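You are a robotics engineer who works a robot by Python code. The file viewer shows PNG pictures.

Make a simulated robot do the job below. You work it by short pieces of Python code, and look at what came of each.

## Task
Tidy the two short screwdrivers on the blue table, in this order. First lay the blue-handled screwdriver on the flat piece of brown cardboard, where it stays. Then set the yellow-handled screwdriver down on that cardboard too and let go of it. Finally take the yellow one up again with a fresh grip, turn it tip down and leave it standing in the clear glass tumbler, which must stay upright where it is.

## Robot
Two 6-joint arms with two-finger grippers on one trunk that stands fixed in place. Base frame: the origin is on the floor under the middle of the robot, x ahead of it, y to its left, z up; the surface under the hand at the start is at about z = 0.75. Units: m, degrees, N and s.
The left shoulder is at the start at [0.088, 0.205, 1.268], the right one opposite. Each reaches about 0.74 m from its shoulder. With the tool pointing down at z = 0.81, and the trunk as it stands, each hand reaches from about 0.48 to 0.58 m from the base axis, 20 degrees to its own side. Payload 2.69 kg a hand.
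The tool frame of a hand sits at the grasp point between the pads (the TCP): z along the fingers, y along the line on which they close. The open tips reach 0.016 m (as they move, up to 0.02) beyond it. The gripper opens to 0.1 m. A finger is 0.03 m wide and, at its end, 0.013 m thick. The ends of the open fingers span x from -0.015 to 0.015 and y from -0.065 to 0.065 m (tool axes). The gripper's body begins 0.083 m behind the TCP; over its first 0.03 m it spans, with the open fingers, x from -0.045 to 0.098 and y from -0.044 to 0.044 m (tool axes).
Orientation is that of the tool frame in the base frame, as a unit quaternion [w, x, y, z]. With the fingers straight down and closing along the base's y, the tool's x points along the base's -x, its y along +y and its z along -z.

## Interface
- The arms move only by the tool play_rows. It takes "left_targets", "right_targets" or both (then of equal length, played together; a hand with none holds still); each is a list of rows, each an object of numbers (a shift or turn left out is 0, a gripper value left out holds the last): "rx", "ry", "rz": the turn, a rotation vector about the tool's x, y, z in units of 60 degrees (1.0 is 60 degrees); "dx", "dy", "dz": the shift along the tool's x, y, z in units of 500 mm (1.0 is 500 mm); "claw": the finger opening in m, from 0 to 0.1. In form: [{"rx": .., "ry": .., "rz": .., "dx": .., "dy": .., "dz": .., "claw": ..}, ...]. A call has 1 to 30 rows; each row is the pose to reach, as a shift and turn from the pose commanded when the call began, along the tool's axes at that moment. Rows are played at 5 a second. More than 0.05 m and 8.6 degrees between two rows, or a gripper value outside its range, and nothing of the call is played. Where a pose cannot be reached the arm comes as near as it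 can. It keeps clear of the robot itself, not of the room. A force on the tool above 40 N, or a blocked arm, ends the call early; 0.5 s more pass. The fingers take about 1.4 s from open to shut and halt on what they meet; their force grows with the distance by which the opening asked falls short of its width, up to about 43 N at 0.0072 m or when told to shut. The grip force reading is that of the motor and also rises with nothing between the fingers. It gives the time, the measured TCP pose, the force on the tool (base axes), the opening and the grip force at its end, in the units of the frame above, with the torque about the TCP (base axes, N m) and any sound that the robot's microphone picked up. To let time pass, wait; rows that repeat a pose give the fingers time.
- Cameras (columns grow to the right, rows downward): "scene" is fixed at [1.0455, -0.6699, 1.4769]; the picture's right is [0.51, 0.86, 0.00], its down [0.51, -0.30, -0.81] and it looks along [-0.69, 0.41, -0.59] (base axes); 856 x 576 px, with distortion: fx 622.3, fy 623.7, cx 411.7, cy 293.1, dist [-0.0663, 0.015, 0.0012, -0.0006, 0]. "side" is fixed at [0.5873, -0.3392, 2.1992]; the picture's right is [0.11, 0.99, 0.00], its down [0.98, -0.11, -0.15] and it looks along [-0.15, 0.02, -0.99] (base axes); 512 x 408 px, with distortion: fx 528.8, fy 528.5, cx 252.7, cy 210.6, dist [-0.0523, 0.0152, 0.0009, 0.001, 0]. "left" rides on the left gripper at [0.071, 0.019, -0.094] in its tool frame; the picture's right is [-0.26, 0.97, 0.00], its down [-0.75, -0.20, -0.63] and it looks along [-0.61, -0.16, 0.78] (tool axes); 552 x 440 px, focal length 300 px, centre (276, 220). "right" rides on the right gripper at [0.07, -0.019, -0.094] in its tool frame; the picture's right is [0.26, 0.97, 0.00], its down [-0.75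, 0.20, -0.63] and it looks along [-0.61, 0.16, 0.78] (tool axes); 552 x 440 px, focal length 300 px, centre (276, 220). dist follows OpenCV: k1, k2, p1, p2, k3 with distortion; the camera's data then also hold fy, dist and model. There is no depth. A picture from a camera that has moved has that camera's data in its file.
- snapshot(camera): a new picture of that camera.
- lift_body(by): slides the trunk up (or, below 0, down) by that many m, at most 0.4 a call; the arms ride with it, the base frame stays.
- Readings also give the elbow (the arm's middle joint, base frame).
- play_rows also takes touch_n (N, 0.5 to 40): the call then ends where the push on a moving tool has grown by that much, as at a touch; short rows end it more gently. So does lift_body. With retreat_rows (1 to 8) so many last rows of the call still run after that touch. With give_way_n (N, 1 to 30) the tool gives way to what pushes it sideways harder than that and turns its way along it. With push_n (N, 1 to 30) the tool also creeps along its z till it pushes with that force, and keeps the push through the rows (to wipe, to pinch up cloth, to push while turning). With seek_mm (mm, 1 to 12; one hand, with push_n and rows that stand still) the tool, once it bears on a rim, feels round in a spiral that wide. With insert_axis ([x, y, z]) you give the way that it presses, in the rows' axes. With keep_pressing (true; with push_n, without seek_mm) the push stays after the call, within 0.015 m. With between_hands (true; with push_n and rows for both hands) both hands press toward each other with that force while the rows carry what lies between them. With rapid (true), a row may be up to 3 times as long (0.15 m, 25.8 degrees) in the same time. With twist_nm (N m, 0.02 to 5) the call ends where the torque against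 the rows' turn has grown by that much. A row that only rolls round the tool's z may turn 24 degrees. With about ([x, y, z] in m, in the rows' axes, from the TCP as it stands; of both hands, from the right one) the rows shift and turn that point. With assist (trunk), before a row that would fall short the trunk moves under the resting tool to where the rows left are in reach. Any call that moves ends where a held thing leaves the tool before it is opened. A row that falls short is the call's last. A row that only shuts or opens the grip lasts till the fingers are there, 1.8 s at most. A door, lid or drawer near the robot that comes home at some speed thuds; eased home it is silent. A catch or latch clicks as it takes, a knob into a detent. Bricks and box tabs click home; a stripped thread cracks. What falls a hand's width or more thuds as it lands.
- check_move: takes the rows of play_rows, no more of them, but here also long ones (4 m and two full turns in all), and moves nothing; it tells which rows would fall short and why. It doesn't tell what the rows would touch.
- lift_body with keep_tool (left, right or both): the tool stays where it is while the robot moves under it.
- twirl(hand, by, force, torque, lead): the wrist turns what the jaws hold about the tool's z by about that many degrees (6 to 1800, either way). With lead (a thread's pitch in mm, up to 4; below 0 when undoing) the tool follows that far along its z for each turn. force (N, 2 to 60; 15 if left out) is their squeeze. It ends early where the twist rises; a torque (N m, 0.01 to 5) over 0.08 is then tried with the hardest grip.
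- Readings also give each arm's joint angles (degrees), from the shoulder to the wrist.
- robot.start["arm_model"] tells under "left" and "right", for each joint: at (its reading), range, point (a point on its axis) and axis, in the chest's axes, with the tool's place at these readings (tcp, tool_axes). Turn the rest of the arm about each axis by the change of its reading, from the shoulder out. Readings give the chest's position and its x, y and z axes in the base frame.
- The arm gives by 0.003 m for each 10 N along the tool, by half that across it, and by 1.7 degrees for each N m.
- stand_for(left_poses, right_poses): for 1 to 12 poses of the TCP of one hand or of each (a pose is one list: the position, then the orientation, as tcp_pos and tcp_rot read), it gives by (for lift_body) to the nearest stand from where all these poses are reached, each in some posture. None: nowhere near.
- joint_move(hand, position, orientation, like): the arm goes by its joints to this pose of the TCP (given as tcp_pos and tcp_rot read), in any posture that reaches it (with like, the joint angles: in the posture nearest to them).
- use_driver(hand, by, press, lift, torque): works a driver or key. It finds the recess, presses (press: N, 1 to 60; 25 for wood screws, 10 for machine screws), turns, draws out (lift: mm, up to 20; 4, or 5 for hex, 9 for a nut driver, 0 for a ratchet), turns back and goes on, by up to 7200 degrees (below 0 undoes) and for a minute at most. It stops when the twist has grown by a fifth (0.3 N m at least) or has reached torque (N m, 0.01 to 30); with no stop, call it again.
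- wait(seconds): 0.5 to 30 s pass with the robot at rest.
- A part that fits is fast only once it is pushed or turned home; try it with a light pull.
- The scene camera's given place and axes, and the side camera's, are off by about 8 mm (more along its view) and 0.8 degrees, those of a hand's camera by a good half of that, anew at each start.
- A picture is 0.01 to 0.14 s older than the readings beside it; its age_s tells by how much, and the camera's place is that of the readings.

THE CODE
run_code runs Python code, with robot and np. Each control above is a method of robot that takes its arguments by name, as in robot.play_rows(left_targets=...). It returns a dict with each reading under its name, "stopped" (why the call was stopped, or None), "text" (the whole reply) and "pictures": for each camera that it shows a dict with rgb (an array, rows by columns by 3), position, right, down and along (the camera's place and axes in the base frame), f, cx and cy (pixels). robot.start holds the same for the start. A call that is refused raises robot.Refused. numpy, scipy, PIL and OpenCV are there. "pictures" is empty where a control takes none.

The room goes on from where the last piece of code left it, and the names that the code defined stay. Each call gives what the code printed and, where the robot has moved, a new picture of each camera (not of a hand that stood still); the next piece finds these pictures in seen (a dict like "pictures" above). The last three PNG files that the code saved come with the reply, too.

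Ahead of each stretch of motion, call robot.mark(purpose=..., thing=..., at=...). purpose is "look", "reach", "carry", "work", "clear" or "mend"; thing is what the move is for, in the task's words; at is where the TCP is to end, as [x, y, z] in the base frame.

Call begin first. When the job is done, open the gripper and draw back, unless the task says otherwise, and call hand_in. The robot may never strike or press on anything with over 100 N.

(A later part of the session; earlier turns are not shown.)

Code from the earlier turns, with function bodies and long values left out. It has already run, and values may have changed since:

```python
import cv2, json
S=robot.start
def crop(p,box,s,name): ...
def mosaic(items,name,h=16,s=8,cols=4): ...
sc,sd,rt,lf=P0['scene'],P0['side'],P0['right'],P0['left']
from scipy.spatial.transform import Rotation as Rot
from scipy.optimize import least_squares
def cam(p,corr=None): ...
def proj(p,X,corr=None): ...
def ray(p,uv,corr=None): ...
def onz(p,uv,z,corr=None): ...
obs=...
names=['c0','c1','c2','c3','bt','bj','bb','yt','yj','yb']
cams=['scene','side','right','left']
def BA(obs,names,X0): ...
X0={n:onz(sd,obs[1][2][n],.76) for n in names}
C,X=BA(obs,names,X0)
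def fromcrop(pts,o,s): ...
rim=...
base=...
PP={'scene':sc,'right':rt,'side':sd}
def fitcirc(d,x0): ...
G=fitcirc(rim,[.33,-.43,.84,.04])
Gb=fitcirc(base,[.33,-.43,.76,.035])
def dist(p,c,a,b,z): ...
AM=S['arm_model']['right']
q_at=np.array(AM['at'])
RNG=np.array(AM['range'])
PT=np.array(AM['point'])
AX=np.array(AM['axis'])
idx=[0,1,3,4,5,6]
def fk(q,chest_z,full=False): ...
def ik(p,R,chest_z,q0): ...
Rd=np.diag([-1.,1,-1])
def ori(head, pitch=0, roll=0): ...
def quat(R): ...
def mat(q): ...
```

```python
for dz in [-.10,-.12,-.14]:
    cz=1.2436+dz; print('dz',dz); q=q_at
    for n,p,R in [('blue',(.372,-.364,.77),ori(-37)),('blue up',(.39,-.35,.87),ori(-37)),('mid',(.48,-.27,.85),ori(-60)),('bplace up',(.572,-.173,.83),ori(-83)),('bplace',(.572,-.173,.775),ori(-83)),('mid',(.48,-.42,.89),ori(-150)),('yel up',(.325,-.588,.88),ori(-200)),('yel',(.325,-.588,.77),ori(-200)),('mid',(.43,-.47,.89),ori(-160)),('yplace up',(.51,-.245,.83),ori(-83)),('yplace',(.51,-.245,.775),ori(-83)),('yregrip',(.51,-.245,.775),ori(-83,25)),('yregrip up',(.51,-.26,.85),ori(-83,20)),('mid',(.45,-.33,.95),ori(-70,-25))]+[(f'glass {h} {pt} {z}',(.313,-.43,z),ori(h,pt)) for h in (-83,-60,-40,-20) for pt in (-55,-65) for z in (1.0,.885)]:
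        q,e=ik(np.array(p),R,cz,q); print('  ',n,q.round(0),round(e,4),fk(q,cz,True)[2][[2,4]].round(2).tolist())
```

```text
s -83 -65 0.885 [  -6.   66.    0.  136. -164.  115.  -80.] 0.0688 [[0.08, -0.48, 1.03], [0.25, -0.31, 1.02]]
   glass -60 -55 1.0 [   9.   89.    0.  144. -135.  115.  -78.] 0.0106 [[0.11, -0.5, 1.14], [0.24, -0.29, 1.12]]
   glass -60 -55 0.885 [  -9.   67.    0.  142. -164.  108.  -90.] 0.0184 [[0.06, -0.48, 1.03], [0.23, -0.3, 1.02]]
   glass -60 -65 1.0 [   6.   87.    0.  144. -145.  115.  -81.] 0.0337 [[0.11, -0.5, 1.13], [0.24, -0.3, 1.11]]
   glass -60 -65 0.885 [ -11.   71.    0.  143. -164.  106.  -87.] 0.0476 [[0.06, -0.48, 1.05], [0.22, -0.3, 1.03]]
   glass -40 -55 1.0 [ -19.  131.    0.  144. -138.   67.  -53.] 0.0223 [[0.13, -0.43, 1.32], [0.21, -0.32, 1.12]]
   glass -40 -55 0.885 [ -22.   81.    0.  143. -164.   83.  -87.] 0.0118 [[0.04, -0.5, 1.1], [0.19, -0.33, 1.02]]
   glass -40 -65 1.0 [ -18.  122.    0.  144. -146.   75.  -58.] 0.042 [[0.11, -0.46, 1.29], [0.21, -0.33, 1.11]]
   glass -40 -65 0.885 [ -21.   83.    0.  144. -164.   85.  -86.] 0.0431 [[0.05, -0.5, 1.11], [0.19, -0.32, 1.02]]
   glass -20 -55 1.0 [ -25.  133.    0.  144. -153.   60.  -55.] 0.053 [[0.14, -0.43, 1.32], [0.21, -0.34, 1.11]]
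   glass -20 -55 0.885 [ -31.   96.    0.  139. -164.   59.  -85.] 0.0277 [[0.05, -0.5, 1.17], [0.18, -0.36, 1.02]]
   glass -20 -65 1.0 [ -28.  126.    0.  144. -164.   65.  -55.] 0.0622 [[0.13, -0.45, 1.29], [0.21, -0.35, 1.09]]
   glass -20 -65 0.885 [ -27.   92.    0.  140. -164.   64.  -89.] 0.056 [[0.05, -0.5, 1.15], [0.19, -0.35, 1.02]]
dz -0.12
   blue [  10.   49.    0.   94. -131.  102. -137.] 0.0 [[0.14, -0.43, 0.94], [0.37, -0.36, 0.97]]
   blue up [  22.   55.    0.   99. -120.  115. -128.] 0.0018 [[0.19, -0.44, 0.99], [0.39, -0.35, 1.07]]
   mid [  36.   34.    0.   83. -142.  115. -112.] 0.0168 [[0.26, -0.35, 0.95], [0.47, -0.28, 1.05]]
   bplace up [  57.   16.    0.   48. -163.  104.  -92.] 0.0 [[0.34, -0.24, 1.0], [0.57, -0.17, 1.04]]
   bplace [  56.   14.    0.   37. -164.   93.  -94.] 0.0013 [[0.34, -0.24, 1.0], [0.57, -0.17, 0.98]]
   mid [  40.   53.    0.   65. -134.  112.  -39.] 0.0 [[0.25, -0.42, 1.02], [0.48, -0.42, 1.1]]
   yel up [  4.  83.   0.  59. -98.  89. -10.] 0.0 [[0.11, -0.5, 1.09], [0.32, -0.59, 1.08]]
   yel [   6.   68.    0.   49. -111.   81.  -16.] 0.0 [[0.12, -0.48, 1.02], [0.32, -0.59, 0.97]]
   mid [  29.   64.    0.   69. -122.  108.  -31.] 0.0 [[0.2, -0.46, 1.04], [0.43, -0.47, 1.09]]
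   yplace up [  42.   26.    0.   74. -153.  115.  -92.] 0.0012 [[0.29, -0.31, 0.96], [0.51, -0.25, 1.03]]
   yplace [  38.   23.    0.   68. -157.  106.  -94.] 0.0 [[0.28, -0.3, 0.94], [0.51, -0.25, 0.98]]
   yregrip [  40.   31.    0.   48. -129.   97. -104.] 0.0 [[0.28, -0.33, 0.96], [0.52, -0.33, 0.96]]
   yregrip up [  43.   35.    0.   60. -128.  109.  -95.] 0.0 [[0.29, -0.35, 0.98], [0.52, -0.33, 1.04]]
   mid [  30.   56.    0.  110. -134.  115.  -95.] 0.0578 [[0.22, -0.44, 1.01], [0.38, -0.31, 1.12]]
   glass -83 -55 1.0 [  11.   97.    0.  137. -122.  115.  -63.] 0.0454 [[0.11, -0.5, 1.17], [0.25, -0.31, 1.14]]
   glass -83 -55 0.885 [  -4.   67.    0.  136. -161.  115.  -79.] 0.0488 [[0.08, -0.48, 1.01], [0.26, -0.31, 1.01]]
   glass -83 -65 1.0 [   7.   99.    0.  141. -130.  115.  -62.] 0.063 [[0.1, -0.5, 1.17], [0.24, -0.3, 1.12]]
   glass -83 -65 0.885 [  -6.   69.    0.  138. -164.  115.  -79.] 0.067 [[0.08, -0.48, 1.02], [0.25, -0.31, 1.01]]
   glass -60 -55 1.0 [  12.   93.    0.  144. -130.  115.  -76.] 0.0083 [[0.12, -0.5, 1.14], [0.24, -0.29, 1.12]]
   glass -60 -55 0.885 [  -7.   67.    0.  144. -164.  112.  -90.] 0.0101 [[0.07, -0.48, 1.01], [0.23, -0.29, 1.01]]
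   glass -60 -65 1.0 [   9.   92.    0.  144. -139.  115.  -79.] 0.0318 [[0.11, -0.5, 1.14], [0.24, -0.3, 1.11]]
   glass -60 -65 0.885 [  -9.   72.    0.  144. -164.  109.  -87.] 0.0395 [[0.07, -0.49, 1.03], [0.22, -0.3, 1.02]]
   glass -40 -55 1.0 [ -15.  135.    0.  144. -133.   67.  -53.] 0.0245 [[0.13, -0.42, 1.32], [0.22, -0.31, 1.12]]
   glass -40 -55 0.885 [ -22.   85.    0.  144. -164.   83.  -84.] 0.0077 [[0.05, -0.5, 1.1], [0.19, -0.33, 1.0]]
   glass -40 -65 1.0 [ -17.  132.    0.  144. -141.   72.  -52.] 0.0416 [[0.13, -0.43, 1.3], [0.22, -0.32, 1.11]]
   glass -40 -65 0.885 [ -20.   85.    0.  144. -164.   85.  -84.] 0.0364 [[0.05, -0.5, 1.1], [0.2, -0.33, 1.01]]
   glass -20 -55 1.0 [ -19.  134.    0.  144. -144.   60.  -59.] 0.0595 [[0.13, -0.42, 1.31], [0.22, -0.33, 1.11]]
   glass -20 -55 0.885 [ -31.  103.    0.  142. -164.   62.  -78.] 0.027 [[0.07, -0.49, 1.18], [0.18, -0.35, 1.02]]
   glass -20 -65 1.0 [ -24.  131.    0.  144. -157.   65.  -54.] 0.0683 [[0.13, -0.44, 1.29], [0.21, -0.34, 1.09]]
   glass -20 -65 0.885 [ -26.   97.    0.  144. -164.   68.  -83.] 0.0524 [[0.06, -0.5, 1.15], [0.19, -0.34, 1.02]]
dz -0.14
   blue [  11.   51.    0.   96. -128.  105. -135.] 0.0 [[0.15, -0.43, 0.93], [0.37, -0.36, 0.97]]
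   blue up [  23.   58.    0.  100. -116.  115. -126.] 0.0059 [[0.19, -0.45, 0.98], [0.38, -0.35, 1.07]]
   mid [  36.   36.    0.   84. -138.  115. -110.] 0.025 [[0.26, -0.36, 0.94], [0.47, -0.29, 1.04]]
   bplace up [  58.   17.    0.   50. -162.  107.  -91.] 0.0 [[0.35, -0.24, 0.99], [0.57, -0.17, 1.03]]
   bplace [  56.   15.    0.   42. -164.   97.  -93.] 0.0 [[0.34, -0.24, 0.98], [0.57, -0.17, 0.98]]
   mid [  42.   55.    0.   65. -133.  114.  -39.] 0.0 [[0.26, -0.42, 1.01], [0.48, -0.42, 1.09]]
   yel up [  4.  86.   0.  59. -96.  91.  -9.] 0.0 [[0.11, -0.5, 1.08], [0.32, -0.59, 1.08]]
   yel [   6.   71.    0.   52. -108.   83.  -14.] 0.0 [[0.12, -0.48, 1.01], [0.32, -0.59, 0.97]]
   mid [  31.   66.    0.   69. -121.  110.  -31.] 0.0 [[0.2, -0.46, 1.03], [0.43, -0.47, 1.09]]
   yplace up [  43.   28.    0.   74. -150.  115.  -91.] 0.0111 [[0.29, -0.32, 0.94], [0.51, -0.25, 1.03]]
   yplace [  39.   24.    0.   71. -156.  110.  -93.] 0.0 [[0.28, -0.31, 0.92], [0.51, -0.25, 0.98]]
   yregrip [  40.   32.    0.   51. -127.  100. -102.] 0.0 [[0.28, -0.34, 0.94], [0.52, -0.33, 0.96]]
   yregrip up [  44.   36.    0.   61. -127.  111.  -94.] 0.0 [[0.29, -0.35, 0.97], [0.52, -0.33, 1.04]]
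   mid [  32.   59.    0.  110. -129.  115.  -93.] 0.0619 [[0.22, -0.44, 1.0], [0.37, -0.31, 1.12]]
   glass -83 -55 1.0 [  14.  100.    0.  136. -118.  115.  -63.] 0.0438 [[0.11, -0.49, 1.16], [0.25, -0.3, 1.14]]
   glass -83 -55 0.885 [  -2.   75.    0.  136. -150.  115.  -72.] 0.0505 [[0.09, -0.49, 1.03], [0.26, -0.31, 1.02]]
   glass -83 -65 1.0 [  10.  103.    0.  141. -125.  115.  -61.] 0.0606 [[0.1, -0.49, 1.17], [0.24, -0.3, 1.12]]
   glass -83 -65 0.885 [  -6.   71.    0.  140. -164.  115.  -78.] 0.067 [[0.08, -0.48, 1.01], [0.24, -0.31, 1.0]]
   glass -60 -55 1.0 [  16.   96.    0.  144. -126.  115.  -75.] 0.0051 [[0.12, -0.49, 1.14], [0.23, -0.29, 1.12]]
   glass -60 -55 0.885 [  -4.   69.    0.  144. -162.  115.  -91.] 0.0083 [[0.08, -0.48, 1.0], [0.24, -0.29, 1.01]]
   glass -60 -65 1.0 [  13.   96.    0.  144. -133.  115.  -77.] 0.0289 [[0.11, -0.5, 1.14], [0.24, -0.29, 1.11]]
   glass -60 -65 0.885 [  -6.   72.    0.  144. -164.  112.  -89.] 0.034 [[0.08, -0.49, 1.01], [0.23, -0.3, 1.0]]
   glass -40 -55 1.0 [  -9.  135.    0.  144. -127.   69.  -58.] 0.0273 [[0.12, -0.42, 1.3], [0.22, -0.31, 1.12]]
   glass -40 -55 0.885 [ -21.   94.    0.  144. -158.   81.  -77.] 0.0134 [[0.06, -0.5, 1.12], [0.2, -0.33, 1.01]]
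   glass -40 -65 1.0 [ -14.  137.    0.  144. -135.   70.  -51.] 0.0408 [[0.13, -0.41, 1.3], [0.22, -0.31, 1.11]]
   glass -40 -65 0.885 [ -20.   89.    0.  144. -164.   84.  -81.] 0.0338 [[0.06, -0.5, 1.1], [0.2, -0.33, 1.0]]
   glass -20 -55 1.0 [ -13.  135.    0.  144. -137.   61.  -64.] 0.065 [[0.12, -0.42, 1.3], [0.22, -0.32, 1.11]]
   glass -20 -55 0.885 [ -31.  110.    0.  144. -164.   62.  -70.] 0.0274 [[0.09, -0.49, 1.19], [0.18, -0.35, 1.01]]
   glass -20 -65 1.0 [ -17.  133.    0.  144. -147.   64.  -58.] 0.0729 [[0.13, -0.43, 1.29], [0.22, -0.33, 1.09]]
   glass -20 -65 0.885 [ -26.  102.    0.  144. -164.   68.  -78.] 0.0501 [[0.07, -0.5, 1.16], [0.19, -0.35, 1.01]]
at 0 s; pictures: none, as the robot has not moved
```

```python
def margin(q): return np.min(np.minimum(q[idx]-RNG[idx,0],RNG[idx,1]-q[idx]))
seeds=[np.array(s,float) for s in ([0,60,0,120,-140,90,-80],[-20,70,0,70,-30,70,60],[-20,70,0,110,-90,40,0],[-20,50,0,110,100,60,40])]
def best(p,R,cz):
    b=None
    for s in seeds:
        q,e=ik(np.array(p),R,cz,s)
        if e<.001 and q[5]>0: return q
    return None
for dz in [-.12,0,.1]:
  for t in (45,60):
    print('dz',dz,'tilt',t)
    for h in (-100,-80,-60,-40,-20,0,20,40,60,80,100):
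        o=[best((.313,-.43,z),ori(h,-t),1.2436+dz) for z in (.99,.885)]
        if any(q is not None for q in o): print('   ',h,[None if q is None else (q[idx].round().astype(int).tolist(),int(margin(q))) for q in o])
```

```text
dz -0.12 tilt 45
    -60 [([7, 101, 139, -120, 101, -73], 4), ([-4, 72, 139, -151, 109, -86], 4)]
    -40 [None, ([-21, 95, 141, -149, 76, -80], 3)]
    60 [None, ([-37, 89, 87, -30, 57, 72], 29)]
    80 [None, ([-11, 77, 70, -55, 89, 71], 26)]
    100 [([-57, 127, 71, -3, 90, 30], 8), ([7, 69, 58, -74, 112, 58], 3)]
dz -0.12 tilt 60
    40 [None, ([-60, 94, 106, 24, 38, 32], 5)]
    60 [None, ([-28, 75, 77, -31, 71, 67], 38)]
    80 [([-14, 86, 68, -31, 97, 69], 17), ([-5, 68, 56, -52, 102, 64], 13)]
dz 0 tilt 45
    -60 [([-6, 68, 139, -155, 108, -89], 5), None]
    -40 [([-21, 88, 140, -152, 77, -85], 4), None]
    -20 [None, ([-32, 66, 121, -163, 44, -118], 0)]
    0 [None, ([-36, 70, 105, -126, 16, -167], 5)]
    20 [None, ([-35, 61, 93, -65, 26, 109], 30)]
    40 [None, ([-28, 61, 81, -57, 48, 87], 38)]
    60 [([-31, 83, 84, -39, 61, 76], 34), ([-16, 60, 66, -63, 71, 73], 44)]
    80 [([-10, 74, 69, -58, 89, 70], 25), ([-2, 58, 51, -75, 92, 58], 23)]
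    100 [([7, 68, 57, -76, 111, 56], 3), ([12, 56, 38, -93, 107, 39], 7)]
dz 0 tilt 60
    -80 [None, ([-11, 20, 123, 140, 99, -109], 15)]
    -60 [None, ([-21, 28, 129, 152, 82, -111], 11)]
    -40 [None, ([-30, 42, 128, 163, 62, -110], 0)]
    0 [None, ([-39, 42, 100, -49, 5, 89], 27)]
    20 [None, ([-35, 49, 89, -37, 28, 72], 30)]
    40 [([-46, 79, 97, -8, 40, 58], 19), ([-26, 53, 72, -42, 55, 67], 40)]
    60 [([-25, 72, 74, -35, 73, 68], 41), ([-11, 54, 51, -53, 83, 59], 32)]
    80 [([-3, 66, 54, -55, 102, 62], 12), ([9, 53, 24, -75, 107, 41], 8)]
dz 0.1 tilt 45
    -100 [None, ([0, 23, 94, 158, 101, -85], 5)]
    -80 [None, ([-9, 24, 103, 159, 87, -98], 4)]
    -20 [([-32, 68, 122, -163, 45, -117], 0), ([-27, 43, 98, -163, 29, -144], 0)]
    0 [([-37, 72, 106, -129, 16, -161], 10), ([-28, 40, 80, -91, 17, 127], 38)]
    20 [([-36, 62, 93, -64, 25, 110], 30), ([-24, 42, 70, -68, 34, 90], 42)]
    40 [([-28, 62, 82, -57, 47, 88], 37), ([-16, 45, 57, -66, 55, 72], 50)]
    60 [([-16, 61, 67, -62, 71, 74], 44), ([-3, 46, 38, -73, 75, 55], 36)]
    80 [([-2, 59, 52, -74, 92, 59], 23), ([16, 46, 9, -91, 90, 30], 6)]
    100 [([12, 56, 39, -92, 107, 40], 7), None]
dz 0.1 tilt 60
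    -100 [None, ([2, 13, 87, 134, 98, -85], 16)]
    -80 [([-10, 20, 124, 140, 100, -110], 14), ([-10, 13, 100, 133, 81, -96], 30)]
    -60 [([-21, 29, 129, 153, 83, -111], 11), ([-19, 17, 106, 140, 61, -103], 24)]
    -40 [([-30, 43, 129, 164, 63, -109], 0), ([-26, 26, 106, 149, 41, -109], 14)]
    0 [([-39, 43, 101, -50, 4, 90], 26), ([-28, 27, 77, -33, 16, 56], 37)]
    20 [([-36, 50, 90, -36, 28, 72], 29), ([-22, 35, 61, -40, 41, 58], 43)]
    40 [([-26, 54, 73, -41, 55, 68], 39), ([-10, 40, 38, -49, 68, 51], 36)]
    60 [([-11, 54, 52, -53, 82, 60], 32), None]
    80 [([8, 53, 26, -74, 106, 43], 8), None]
at 0 s; pictures: none, as the robot has not moved
```

```python
cc=np.mean([X[n] for n in ('c0','c1','c2','c3')],0); print(cc)
for dz in [-.09,-.11]:
    cz=1.2436+dz; print('dz',dz); q=q_at
    for n,p,R in [('blue',(.372,-.364,.77),ori(-37,6)),('blue up',(.39,-.35,.83),ori(-37,6)),('mid',(.48,-.27,.82),ori(-60,6)),('bplace up',(.572,-.173,.82),ori(-83,6)),('bplace',(.572,-.173,.775),ori(-83,6)),('mid',(.55,-.25,.85),ori(-100,3)),('mid',(.48,-.42,.88),ori(-150)),('yel up',(.325,-.588,.88),ori(-200,-6)),('yel',(.325,-.588,.77),ori(-200,-6)),('mid',(.43,-.47,.86),ori(-225,-6)),('yplace up',(.508,-.19,.81),ori(-263,-6)),('yplace',(.508,-.18,.775),ori(-263,-6)),('yregrip',(.508,-.17,.775),ori(-263,-4)),('yregrip up',(.51,-.2,.83),ori(-263,-6)),('mid',(.47,-.33,.93),ori(80,-35))]+[(f'glass {h} {pt} {z}',(.325,-.41,z),ori(h,pt)) for h in (70,60,50) for pt in (-80,) for z in (.99,.885)]:
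        q,e=ik(np.array(p),R,cz,q); print('  ',n,q[idx].round(0),round(e,4),fk(q,cz,True)[2][[2,4]].round(2).tolist())
cz=1.2436
for n,p,R in [('mid',(.47,-.33,.93),ori(80,-35))]+[(f'glass {h} {pt} {z}',(.325,-.41,z),ori(h,pt)) for h in (60,50,40) for pt in (-80,) for z in (.99,.885)]:
        q,e=ik(np.array(p),R,cz,q); print('  ',n,q[idx].round(0),round(e,4),fk(q,cz,True)[2][[2,4]].round(2).tolist())
```

```text
[ 0.54444946 -0.19584434  0.75434073]
dz -0.09
   blue [  12.   45.   84. -132.  102. -143.] 0.0 [[0.15, -0.41, 0.96], [0.39, -0.38, 0.97]]
   blue up [  19.   47.   88. -128.  111. -137.] 0.0 [[0.18, -0.42, 0.98], [0.41, -0.36, 1.03]]
   mid [  34.   30.   72. -145.  110. -117.] 0.0 [[0.26, -0.34, 0.97], [0.49, -0.29, 1.02]]
   bplace up [  56.   17.   38. -157.   94.  -95.] 0.0 [[0.34, -0.25, 1.03], [0.57, -0.19, 1.02]]
   bplace [  58.   15.   23. -158.   82.  -99.] 0.0 [[0.34, -0.24, 1.04], [0.57, -0.19, 0.98]]
   mid [  48.   26.   56. -153.  105.  -80.] 0.0 [[0.31, -0.3, 1.01], [0.55, -0.26, 1.05]]
   mid [  37.   51.   63. -136.  107.  -41.] 0.0 [[0.25, -0.41, 1.04], [0.48, -0.42, 1.09]]
   yel up [  13.   76.   50. -110.   96.  -14.] 0.0 [[0.13, -0.49, 1.09], [0.35, -0.6, 1.08]]
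   yel [  16.   63.   35. -121.   84.  -23.] 0.0 [[0.16, -0.46, 1.04], [0.35, -0.6, 0.97]]
   mid [  30.   58.   57. -127.  104.   26.] 0.0 [[0.21, -0.44, 1.04], [0.45, -0.49, 1.06]]
   yplace up [  39.   19.   69. -155.  107.   90.] 0.0 [[0.28, -0.28, 0.96], [0.51, -0.21, 1.01]]
   yplace [  38.   16.   64. -157.  101.   88.] 0.0 [[0.28, -0.27, 0.95], [0.51, -0.2, 0.98]]
   yregrip [  38.   14.   65. -161.  102.   89.] 0.0 [[0.28, -0.26, 0.95], [0.51, -0.18, 0.98]]
   yregrip up [  41.   21.   70. -152.  110.   90.] 0.0 [[0.29, -0.29, 0.97], [0.51, -0.22, 1.03]]
   mid [ 31.  53.  65. -97. 102.  97.] 0.0 [[0.22, -0.43, 1.03], [0.45, -0.45, 1.1]]
   glass 70 -80 0.99 [-15.  71.  70. -24.  91.  69.] 0.0 [[0.05, -0.48, 1.06], [0.26, -0.6, 1.03]]
   glass 70 -80 0.885 [ -3.  55.  46. -43. 103.  60.] 0.0 [[0.08, -0.45, 0.99], [0.26, -0.6, 0.92]]
   glass 60 -80 0.99 [-30.  77.  82. -10.  75.  62.] 0.0 [[0.01, -0.49, 1.09], [0.22, -0.58, 1.03]]
   glass 60 -80 0.885 [-14.  56.  60. -34.  87.  62.] 0.0 [[0.04, -0.45, 0.99], [0.22, -0.58, 0.92]]
   glass 50 -80 0.99 [-48.  87.  97.  13.  60.  43.] 0.0 [[-0.0, -0.49, 1.15], [0.2, -0.56, 1.03]]
   glass 50 -80 0.885 [-23.  56.  72. -26.  72.  61.] 0.0 [[0.0, -0.45, 1.0], [0.2, -0.56, 0.92]]
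dz -0.11
   blue [  13.   47.   87. -129.  104. -141.] 0.0 [[0.16, -0.42, 0.95], [0.39, -0.38, 0.97]]
   blue up [  20.   49.   90. -125.  113. -135.] 0.0 [[0.19, -0.42, 0.97], [0.41, -0.36, 1.03]]
   mid [  36.   31.   74. -144.  113. -115.] 0.0 [[0.27, -0.34, 0.96], [0.49, -0.29, 1.02]]
   bplace up [  56.   18.   41. -156.   98.  -94.] 0.0 [[0.34, -0.25, 1.01], [0.57, -0.19, 1.02]]
   bplace [  57.   16.   31. -157.   88.  -97.] 0.0 [[0.34, -0.24, 1.01], [0.57, -0.19, 0.98]]
   mid [  50.   27.   58. -152.  108.  -79.] 0.0 [[0.32, -0.31, 1.0], [0.55, -0.26, 1.05]]
   mid [  38.   52.   64. -134.  109.  -40.] 0.0 [[0.25, -0.42, 1.02], [0.48, -0.42, 1.09]]
   yel up [  13.   78.   52. -108.   98.  -14.] 0.0 [[0.13, -0.49, 1.08], [0.35, -0.6, 1.08]]
   yel [  15.   65.   39. -119.   87.  -21.] 0.0 [[0.15, -0.47, 1.03], [0.35, -0.6, 0.97]]
   mid [  31.   59.   58. -125.  107.   27.] 0.0 [[0.21, -0.45, 1.03], [0.45, -0.49, 1.06]]
   yplace up [  40.   19.   71. -153.  111.   91.] 0.0 [[0.29, -0.28, 0.95], [0.51, -0.21, 1.01]]
   yplace [  39.   17.   67. -156.  105.   89.] 0.0 [[0.28, -0.27, 0.94], [0.51, -0.2, 0.98]]
   yregrip [  39.   14.   68. -160.  106.   90.] 0.0 [[0.28, -0.26, 0.94], [0.51, -0.18, 0.98]]
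   yregrip up [  42.   22.   72. -151.  113.   91.] 0.0 [[0.29, -0.29, 0.96], [0.51, -0.22, 1.03]]
   mid [ 33.  54.  65. -95. 103.  99.] 0.0 [[0.23, -0.43, 1.02], [0.45, -0.45, 1.1]]
   glass 70 -80 0.99 [-18.  75.  73. -19.  90.  69.] 0.0 [[0.04, -0.49, 1.06], [0.26, -0.6, 1.03]]
   glass 70 -80 0.885 [ -6.  57.  52. -40. 101.  63.] 0.0 [[0.07, -0.45, 0.98], [0.26, -0.6, 0.92]]
   glass 60 -80 0.99 [-36.  83.  86.  -1.  73.  57.] 0.0 [[0.01, -0.5, 1.11], [0.22, -0.58, 1.03]]
   glass 60 -80 0.885 [-16.  59.  65. -30.  85.  64.] 0.0 [[0.03, -0.46, 0.99], [0.22, -0.58, 0.92]]
   glass 50 -80 0.99 [-58.  99. 100.  30.  66.  31.] 0.0073 [[0.03, -0.49, 1.18], [0.2, -0.57, 1.02]]
   glass 50 -80 0.885 [-26.  60.  77. -22.  69.  61.] 0.0 [[-0.01, -0.46, 1.0], [0.2, -0.56, 0.92]]
   mid [  27.   46.   56. -103.   94.   85.] 0.0 [[0.22, -0.41, 1.08], [0.45, -0.45, 1.1]]
   glass 60 -80 0.99 [-16.  58.  63. -31.  86.  63.] 0.0 [[0.03, -0.46, 1.09], [0.22, -0.58, 1.03]]
   glass 60 -80 0.885 [  2.  44.  24. -49. 103.  45.] 0.0 [[0.11, -0.41, 1.04], [0.22, -0.58, 0.92]]
   glass 50 -80 0.99 [-25.  59.  76. -23.  70.  61.] 0.0 [[-0.0, -0.45, 1.1], [0.2, -0.56, 1.03]]
   glass 50 -80 0.885 [ -9.  44.  43. -38.  86.  51.] 0.0 [[0.05, -0.41, 1.03], [0.2, -0.56, 0.92]]
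   glass 40 -80 0.99 [-33.  59.  87. -14.  54.  57.] 0.0 [[-0.04, -0.45, 1.12], [0.17, -0.54, 1.03]]
   glass 40 -80 0.885 [-18.  42.  58. -31.  71.  52.] 0.0 [[0.01, -0.4, 1.04], [0.17, -0.54, 0.92]]
at 0 s; pictures: none, as the robot has not moved
```

```python
robot.mark(purpose="reach",thing="blue-handled screwdriver",at=[0.374,-0.366,0.771])
r=robot.lift_body(by=-0.10); print(r['text']); last=r
```

```text
t: 1.7
left_tcp_pos: [0.5249, -0.0227, 1.1447]
left_tcp_rot: [0.0, 0.0, 1.0, 0.001]
left_wrist_force: [0.6, -0.1, 0.7]
left_ft_torque: [0.01, 0.01, -0.02]
left_gripper_width: 0.0999
left_grip_force: 0.1
left_joint angles: [111.3, 4.6, 0.0, 9.9, -156.3, 115.1, -156.9]
left_elbow: [0.3369, 0.1086, 1.2694]
right_tcp_pos: [0.2967, -0.3486, 0.9755]
right_tcp_rot: [0.0, 0.0, 1.0, 0.001]
right_wrist_force: [0.1, 0.4, -0.3]
right_ft_torque: [0.02, 0.01, -0.01]
right_gripper_width: 0.1003
right_grip_force: 0.1
right_joint angles: [10.4, 87.4, 0.0, 118.7, -87.2, 99.8, -147.8]
right_elbow: [0.1163, -0.496, 1.1359]
trunk travel left (down, up): [-0.702, 0.238]
chest position: [-0.0013, -0.0003, 1.1438]
chest axes: [[1.0, 0.0, 0.0005], [0.0, 1.0, 0.0], [-0.0005, 0.0, 1.0]]
at 2 s; pictures: scene, right, left, side
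```

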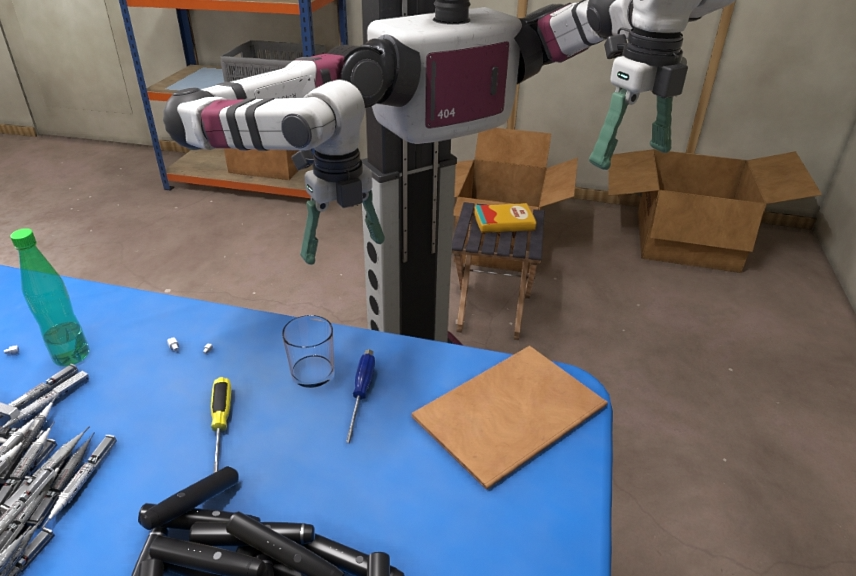

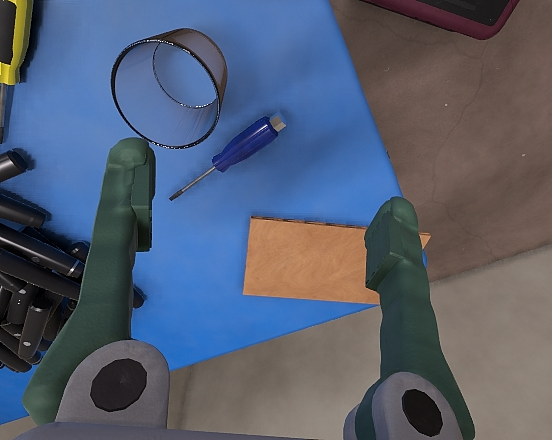

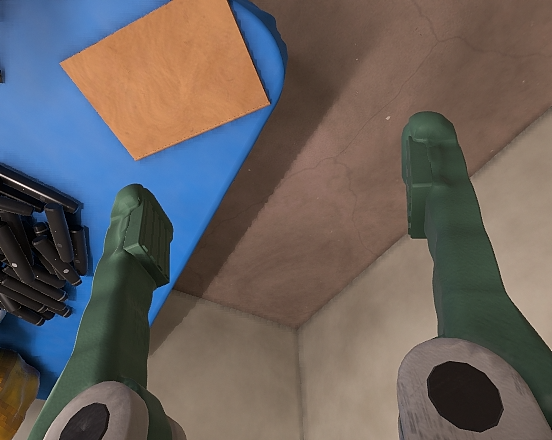

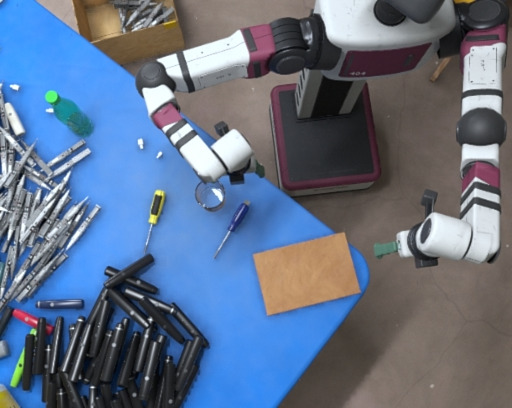

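```python
P1=dict(seen); rt1,lf1=P1['right'],P1['left']
it=[(rt1,*proj(rt1,X[n],C['right'])[0]) for n in ('c0','c1','c3','bt','bj','bb')]+[(lf1,*proj(lf1,X[n],C['left'])[0]) for n in ('c0','c2','c3')]
mosaic(it,'a.png',cols=3)
crop(rt1,(95,15,305,215),5,'b.png')
crop(P1['scene'],(570,20,710,180),6,'c.png')
print(fk(np.array(last['right_joint angles']),1.1437))
```

```text
(array([ 0.29819081, -0.34878248,  0.97382887]), array([[-0.99999982, -0.00064866,  0.00021227],
       [-0.00064858,  0.99999979,  0.00032739],
       [-0.00021251,  0.00032728, -0.99999993]]))
at 2 s; pictures: a.png, b.png, c.png
```

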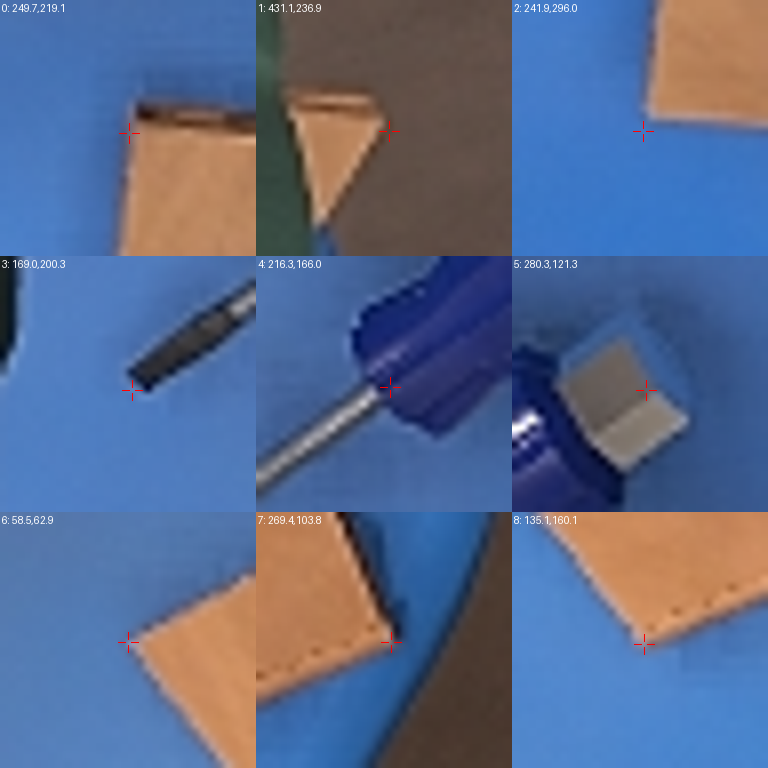

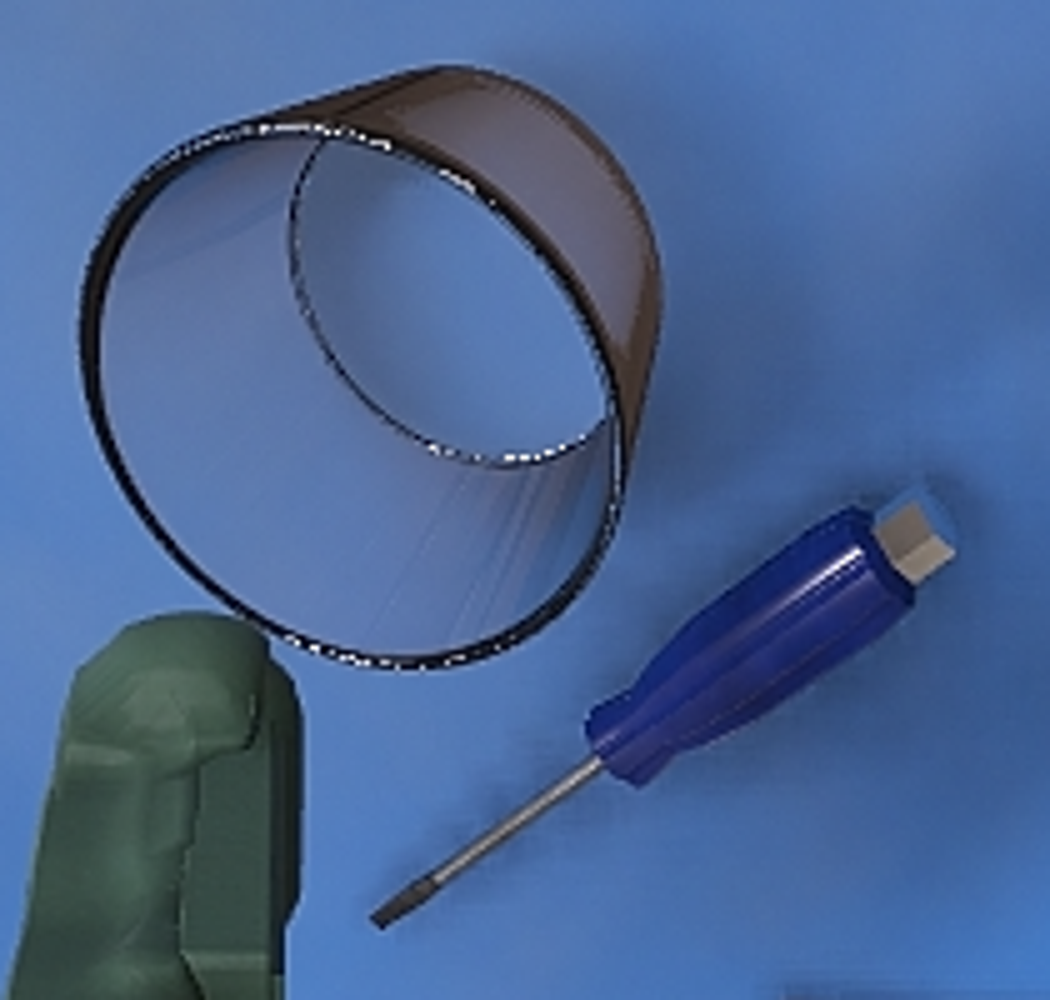

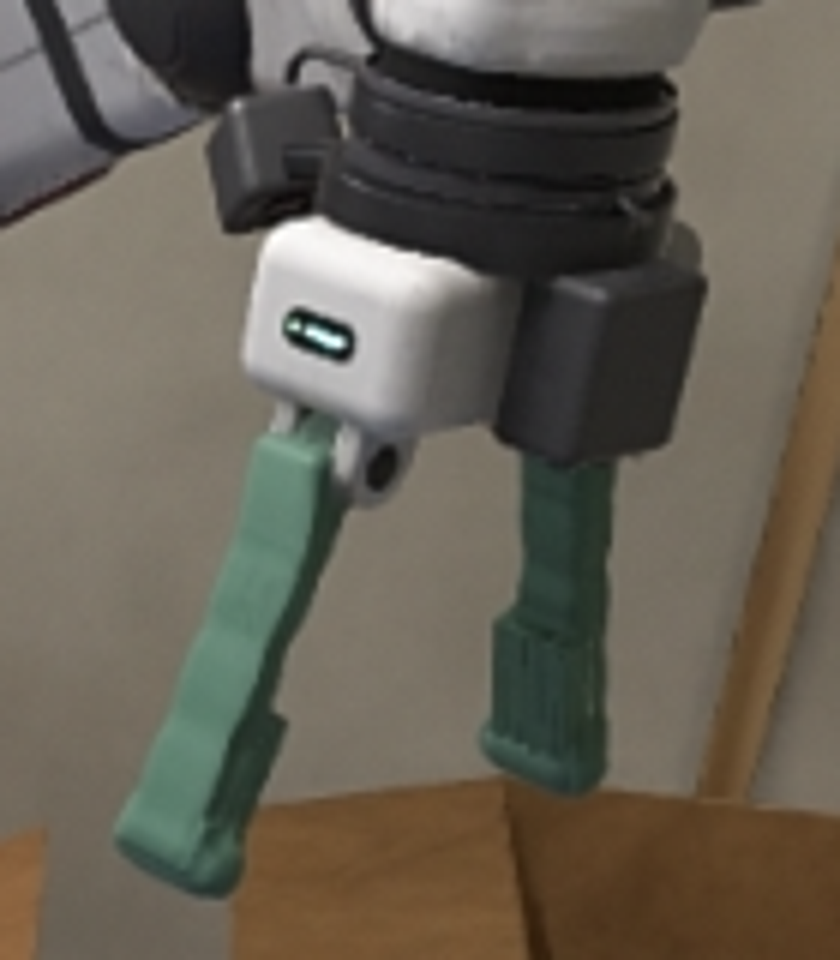

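```python
print(rt['position'],rt1['position'],lf['position'],lf1['position'])
m=(rt['position']+rt1['position'])/2; rtA=dict(rt,position=m+[0,0,.05]); rtB=dict(rt1,position=m-[0,0,.05])
m=(lf['position']+lf1['position'])/2; lfA=dict(lf,position=m+[0,0,.05]); lfB=dict(lf1,position=m-[0,0,.05])
obs=[obs[0],obs[1],('right',rtA,obs[2][2]),('left',lfA,obs[3][2]),
('right',rtB,{'c0':(250.4,217.4),'c1':(431,235.2),'c3':(242.2,294.3),'bt':(169.5,199.5),'bj':(216.4,165.5),'bb':(280.3,120.3)}),
('left',lfB,{'c0':(58.5,62.7),'c2':(270,104),'c3':(135.1,160.4)})]
C,X=BA(obs,names,X)
PP={'scene':sc,'right':rtA,'side':sd,'r1':rtB}; C['r1']=C['right']
rim['r1']=fromcrop([(90,340),(110,240),(180,160),(290,128),(385,145),(490,203),(575,300),(615,420),(605,530),(530,625),(410,665),(295,643),(190,570),(115,460)],(95,15),5)
base['r1']=fromcrop([(320,148),(294,220),(305,300),(360,395),(435,449),(520,460),(590,435)],(95,15),5)
G=fitcirc(rim,G); Gb=fitcirc(base,Gb)

from scipy.interpolate import CubicSpline, PchipInterpolator
cmd={'p':np.array([.2981,-.3490,.9739]),'R':Rd.copy(),'w':0.1,'e':np.array([0.,0.,0.])}
def path(wps,n,ease=True):
    # wps: list of (pos,(head,pitch,roll),claw); smooth curve from the commanded pose
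    W=np.array([list(cmd['p'])+list(cmd['e'])+[cmd['w']]]+[list(p)+list(e)+[w] for p,e,w in wps],float)
    d=np.diff(W,axis=0)
    L=np.sqrt(np.linalg.norm(d[:,:3],axis=1)**2+(np.linalg.norm(d[:,3:6],axis=1)*.004)**2)+1e-6
    s=np.r_[0,np.cumsum(L)]/L.sum()
    f=PchipInterpolator(s,W,axis=0)
    v=np.ones(n)
    if ease and n>=4: v[0]=v[-1]=.35; v[1]=v[-2]=.75
    return f(np.cumsum(v)/v.sum())
def torows(T):
    rows=[]
    for t in T:
        d=cmd['R'].T@(t[:3]-cmd['p'])/.5; rv=np.degrees(Rot.from_matrix(cmd['R'].T@ori(*t[3:6])).as_rotvec())/60
        rows.append(dict(dx=float(d[0]),dy=float(d[1]),dz=float(d[2]),rx=float(rv[0]),ry=float(rv[1]),rz=float(rv[2]),claw=float(np.clip(t[6],0,.1))))
    return rows
def check(T,model=True):
    Ps=np.vstack([cmd['p'],T[:,:3]]); Rs=[cmd['R']]+[ori(*t[3:6]) for t in T]
    print('max step',np.linalg.norm(np.diff(Ps,axis=0),axis=1).max().round(4),max(np.degrees(Rot.from_matrix(a.T@b).magnitude()) for a,b in zip(Rs,Rs[1:])).round(2))
    q=np.array(last['right_joint angles'])
    if model:
      for t in T:
        q,e=ik(t[:3],ori(*t[3:6]),last['chest position'][2],q); print(t.round(3),q[idx].round(0),round(e,4))
    print(robot.check_move(right_targets=torows(T))['text'])
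def show(r):
    print('stopped:',r['stopped']); print('\n'.join(l for l in r['text'].split('\n') if not l.startswith('left_') and 'chest axes' not in l))
def play(T,**k):
    global last
    r=robot.play_rows(right_targets=torows(T),**k); last=r; show(r)
    if r['stopped'] is None:
        cmd.update(p=T[-1,:3].copy(),e=T[-1,3:6].copy(),R=ori(*T[-1,3:6]),w=float(T[-1,6]))
    print('cmd',cmd['p'].round(4),'fk',fk(np.array(r['right_joint angles']),r['chest position'][2])[0].round(4),'rot err',np.degrees(Rot.from_matrix(mat(r['right_tcp_rot'])@cmd['R'].T).as_rotvec()).round(2))
    return r
ub=(X['bt']-X['bb']); ub/=np.linalg.norm(ub); gb=X['bj']-.040*ub; print(gb,ub)
T=path([((gb[0]-.008,gb[1]+.002,.90),(-30,5,0),.055),((gb[0]+.004,gb[1]-.003,.835),(-37.3,6,0),.048)],9)
check(T)
```

```text
[ 0.2291 -0.3685  1.1691] [ 0.2275 -0.3686  1.0683] [ 0.4575 -0.0032  1.3376] [ 0.4562 -0.005   1.2382]
c0 [ 0.4789 -0.3341  0.7513] [0.0028 0.0025 0.0037]
c1 [ 0.4446 -0.0757  0.7512] [0.003  0.0028 0.0037]
c2 [ 0.6151 -0.0533  0.7512] [0.0031 0.0027 0.0037]
c3 [ 0.6479 -0.3126  0.7514] [0.0031 0.0026 0.0037]
bt [ 0.4784 -0.4427  0.7479] [0.003  0.0027 0.0039]
bj [ 0.4076 -0.3893  0.7559] [0.0029 0.0026 0.0039]
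bb [ 0.333  -0.3319  0.7658] [0.0029 0.0025 0.0043]
yt [ 0.4433 -0.6299  0.7539] [0.0037 0.0041 0.0061]
yj [ 0.3668 -0.6025  0.76  ] [0.0031 0.0032 0.0043]
yb [ 0.2751 -0.5689  0.7651] [0.0048 0.0034 0.006 ]
scene [0.0005 0.0042 0.0023] [-0.25 -0.1  -0.43]
side [-0.001  -0.0014 -0.0024] [ 0.31 -0.2  -0.04]
right [ 0.0022 -0.0011 -0.0055] [-0.01  0.2   0.19]
left [-0.0004  0.0022  0.0042] [-0.53  0.36  0.17]
cost 12.410379447665864 109 1.7547123415272539
[ 0.314  -0.4284  0.8377  0.0391] 0.00073
[ 0.3139 -0.4292  0.7539  0.0338] 0.00036
[ 0.37597594 -0.36521043  0.75981513] [ 0.79159728 -0.60324462 -0.09731227]
max step 0.0273 6.87
[ 0.305 -0.35   0.972 -2.756  0.481  0.     0.095] [  13.   83.  117.  -90.  105. -146.] 0.0
[ 0.319 -0.353  0.965 -8.343  1.452  0.     0.086] [  17.   76.  113.  -94.  111. -142.] 0.0
[  0.335  -0.356   0.952 -15.112   2.611   0.      0.076] [  19.   71.  108. -100.  115. -139.] 0.0008
[  0.349  -0.358   0.936 -21.089   3.609   0.      0.067] [  19.   67.  104. -104.  115. -137.] 0.0038
[  0.361  -0.361   0.917 -26.262   4.437   0.      0.059] [  19.   63.  101. -108.  115. -136.] 0.0042
[  0.369  -0.364   0.897 -30.618   5.089   0.      0.054] [  20.   60.   97. -113.  115. -135.] 0.0023
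[  0.375  -0.366   0.87  -34.22    5.603   0.      0.051] [  19.   56.   93. -118.  114. -136.] 0.0
[  0.379  -0.367   0.847 -36.425   5.896   0.      0.049] [  18.   54.   91. -121.  111. -136.] 0.0
[  0.38   -0.368   0.835 -37.3     6.      0.      0.048] [  17.   52.   89. -123.  110. -137.] 0.0
right hand would fall short: row 4, 5 (row 4: joint 5 at its end (1 is at the shoulder); short by 0.011 m and 3.0 degrees; another posture of the arm reaches the last pose; with assist the robot looks for a place from which the rows are in reach)
at 2 s; pictures: scene, side
```

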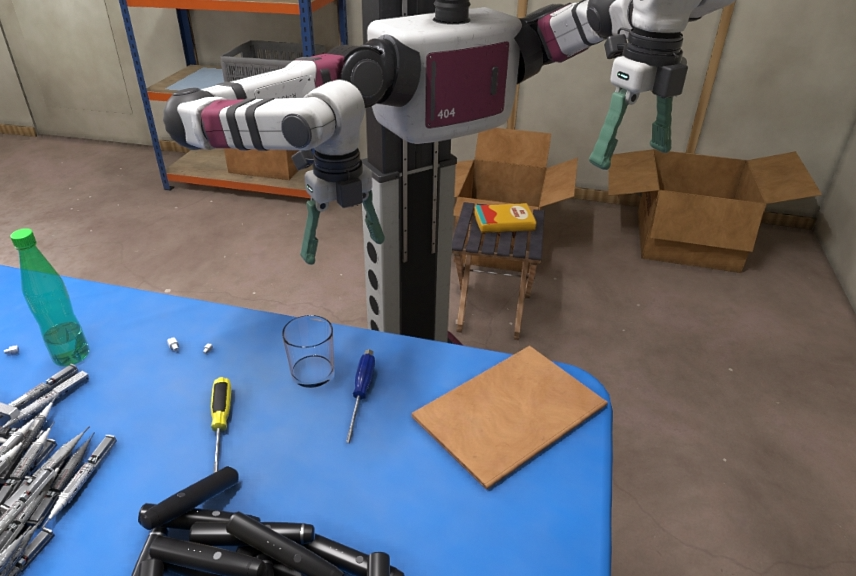

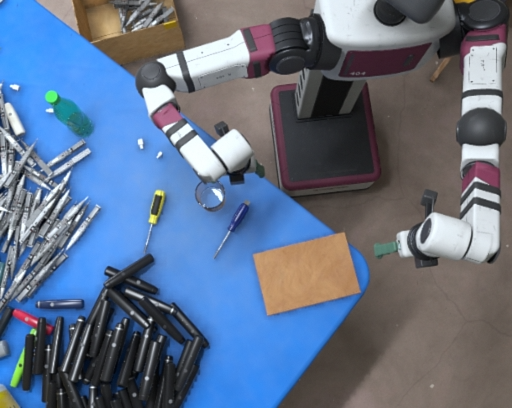

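```python
T=path([((.345,-.356,.905),(-24,2,0),.058),((gb[0]+.007,gb[1]-.002,.835),(-37.3,6,0),.046)],9)
c=robot.check_move(right_targets=torows(T)); print(c['text'],[k for k in c])
if 'short' not in c['text']:
    r=play(T)
```

```text
every row is in reach ['stopped', 'text', 'every row is in reach', 'pictures']
stopped: None
t: 4.0
right_tcp_pos: [0.3842, -0.366, 0.8341]
right_tcp_rot: [-0.051, 0.321, 0.946, 0.018]
right_wrist_force: [-0.3, -0.3, -0.2]
right_ft_torque: [0.01, 0.0, 0.0]
right_gripper_width: 0.046
right_grip_force: 0.0
right_joint angles: [17.8, 51.5, 0.0, 88.4, -123.6, 110.6, -137.0]
right_elbow: [0.1744, -0.4312, 0.9849]
right joints allow a turn about the tool's z of: [310.0, -30.0]
trunk travel left (down, up): [-0.702, 0.238]
chest position: [-0.0007, 0.0004, 1.1453]
cmd [ 0.383  -0.3672  0.835 ] fk [ 0.3835 -0.366   0.8352] rot err [ 0.18  0.11 -0.19]
at 4 s; pictures: scene, right, side
```

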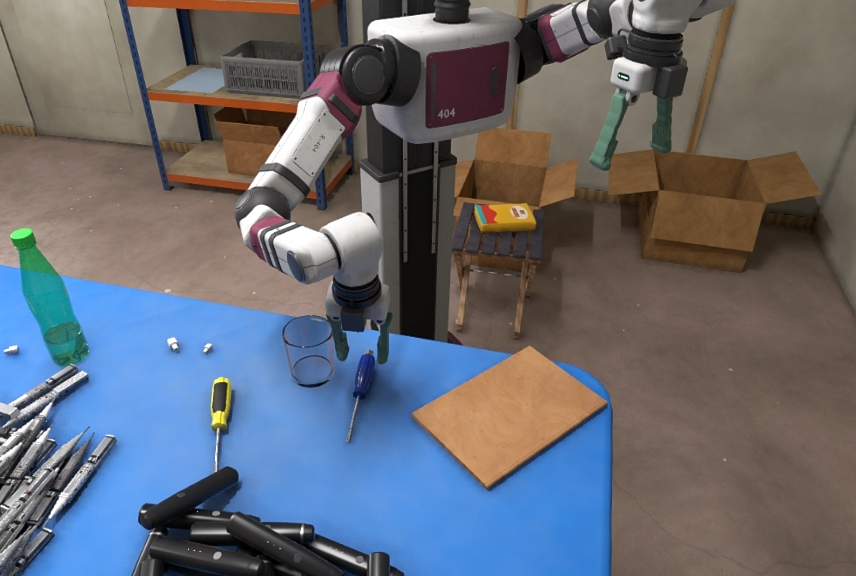

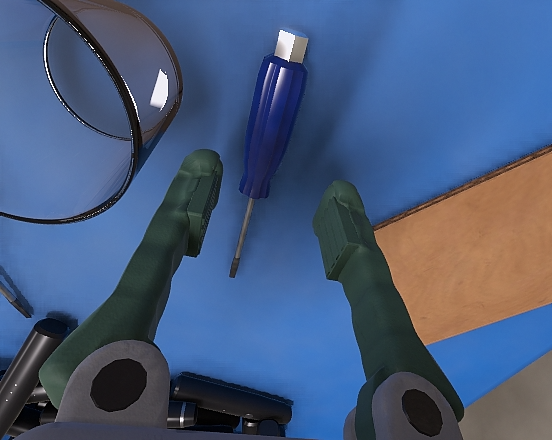

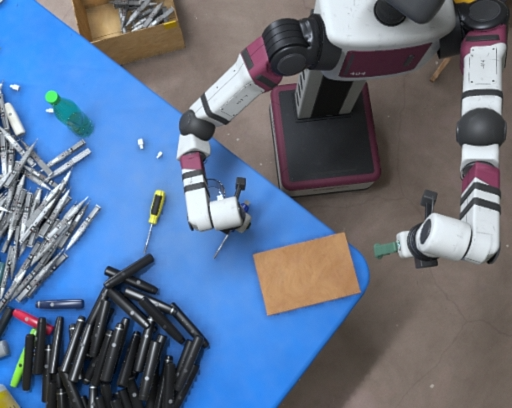

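```python
P2=dict(seen); rt2=P2['right']
print(rt2['position'], cmd['p']+cmd['R']@[.07,-.019,-.094])
it=[(rt2,*proj(rt2,X[n],C['right'])[0]) for n in ('c0','bt','bj','bb','yt')]
mosaic(it,'a.png',cols=3,h=24,s=7)
crop(P2['scene'],(270,260,420,450),5,'b.png')
```

```text
[ 0.3257 -0.3452  0.9364] [ 0.32390012 -0.34609186  0.93580205]
at 4 s; pictures: a.png, b.png
```

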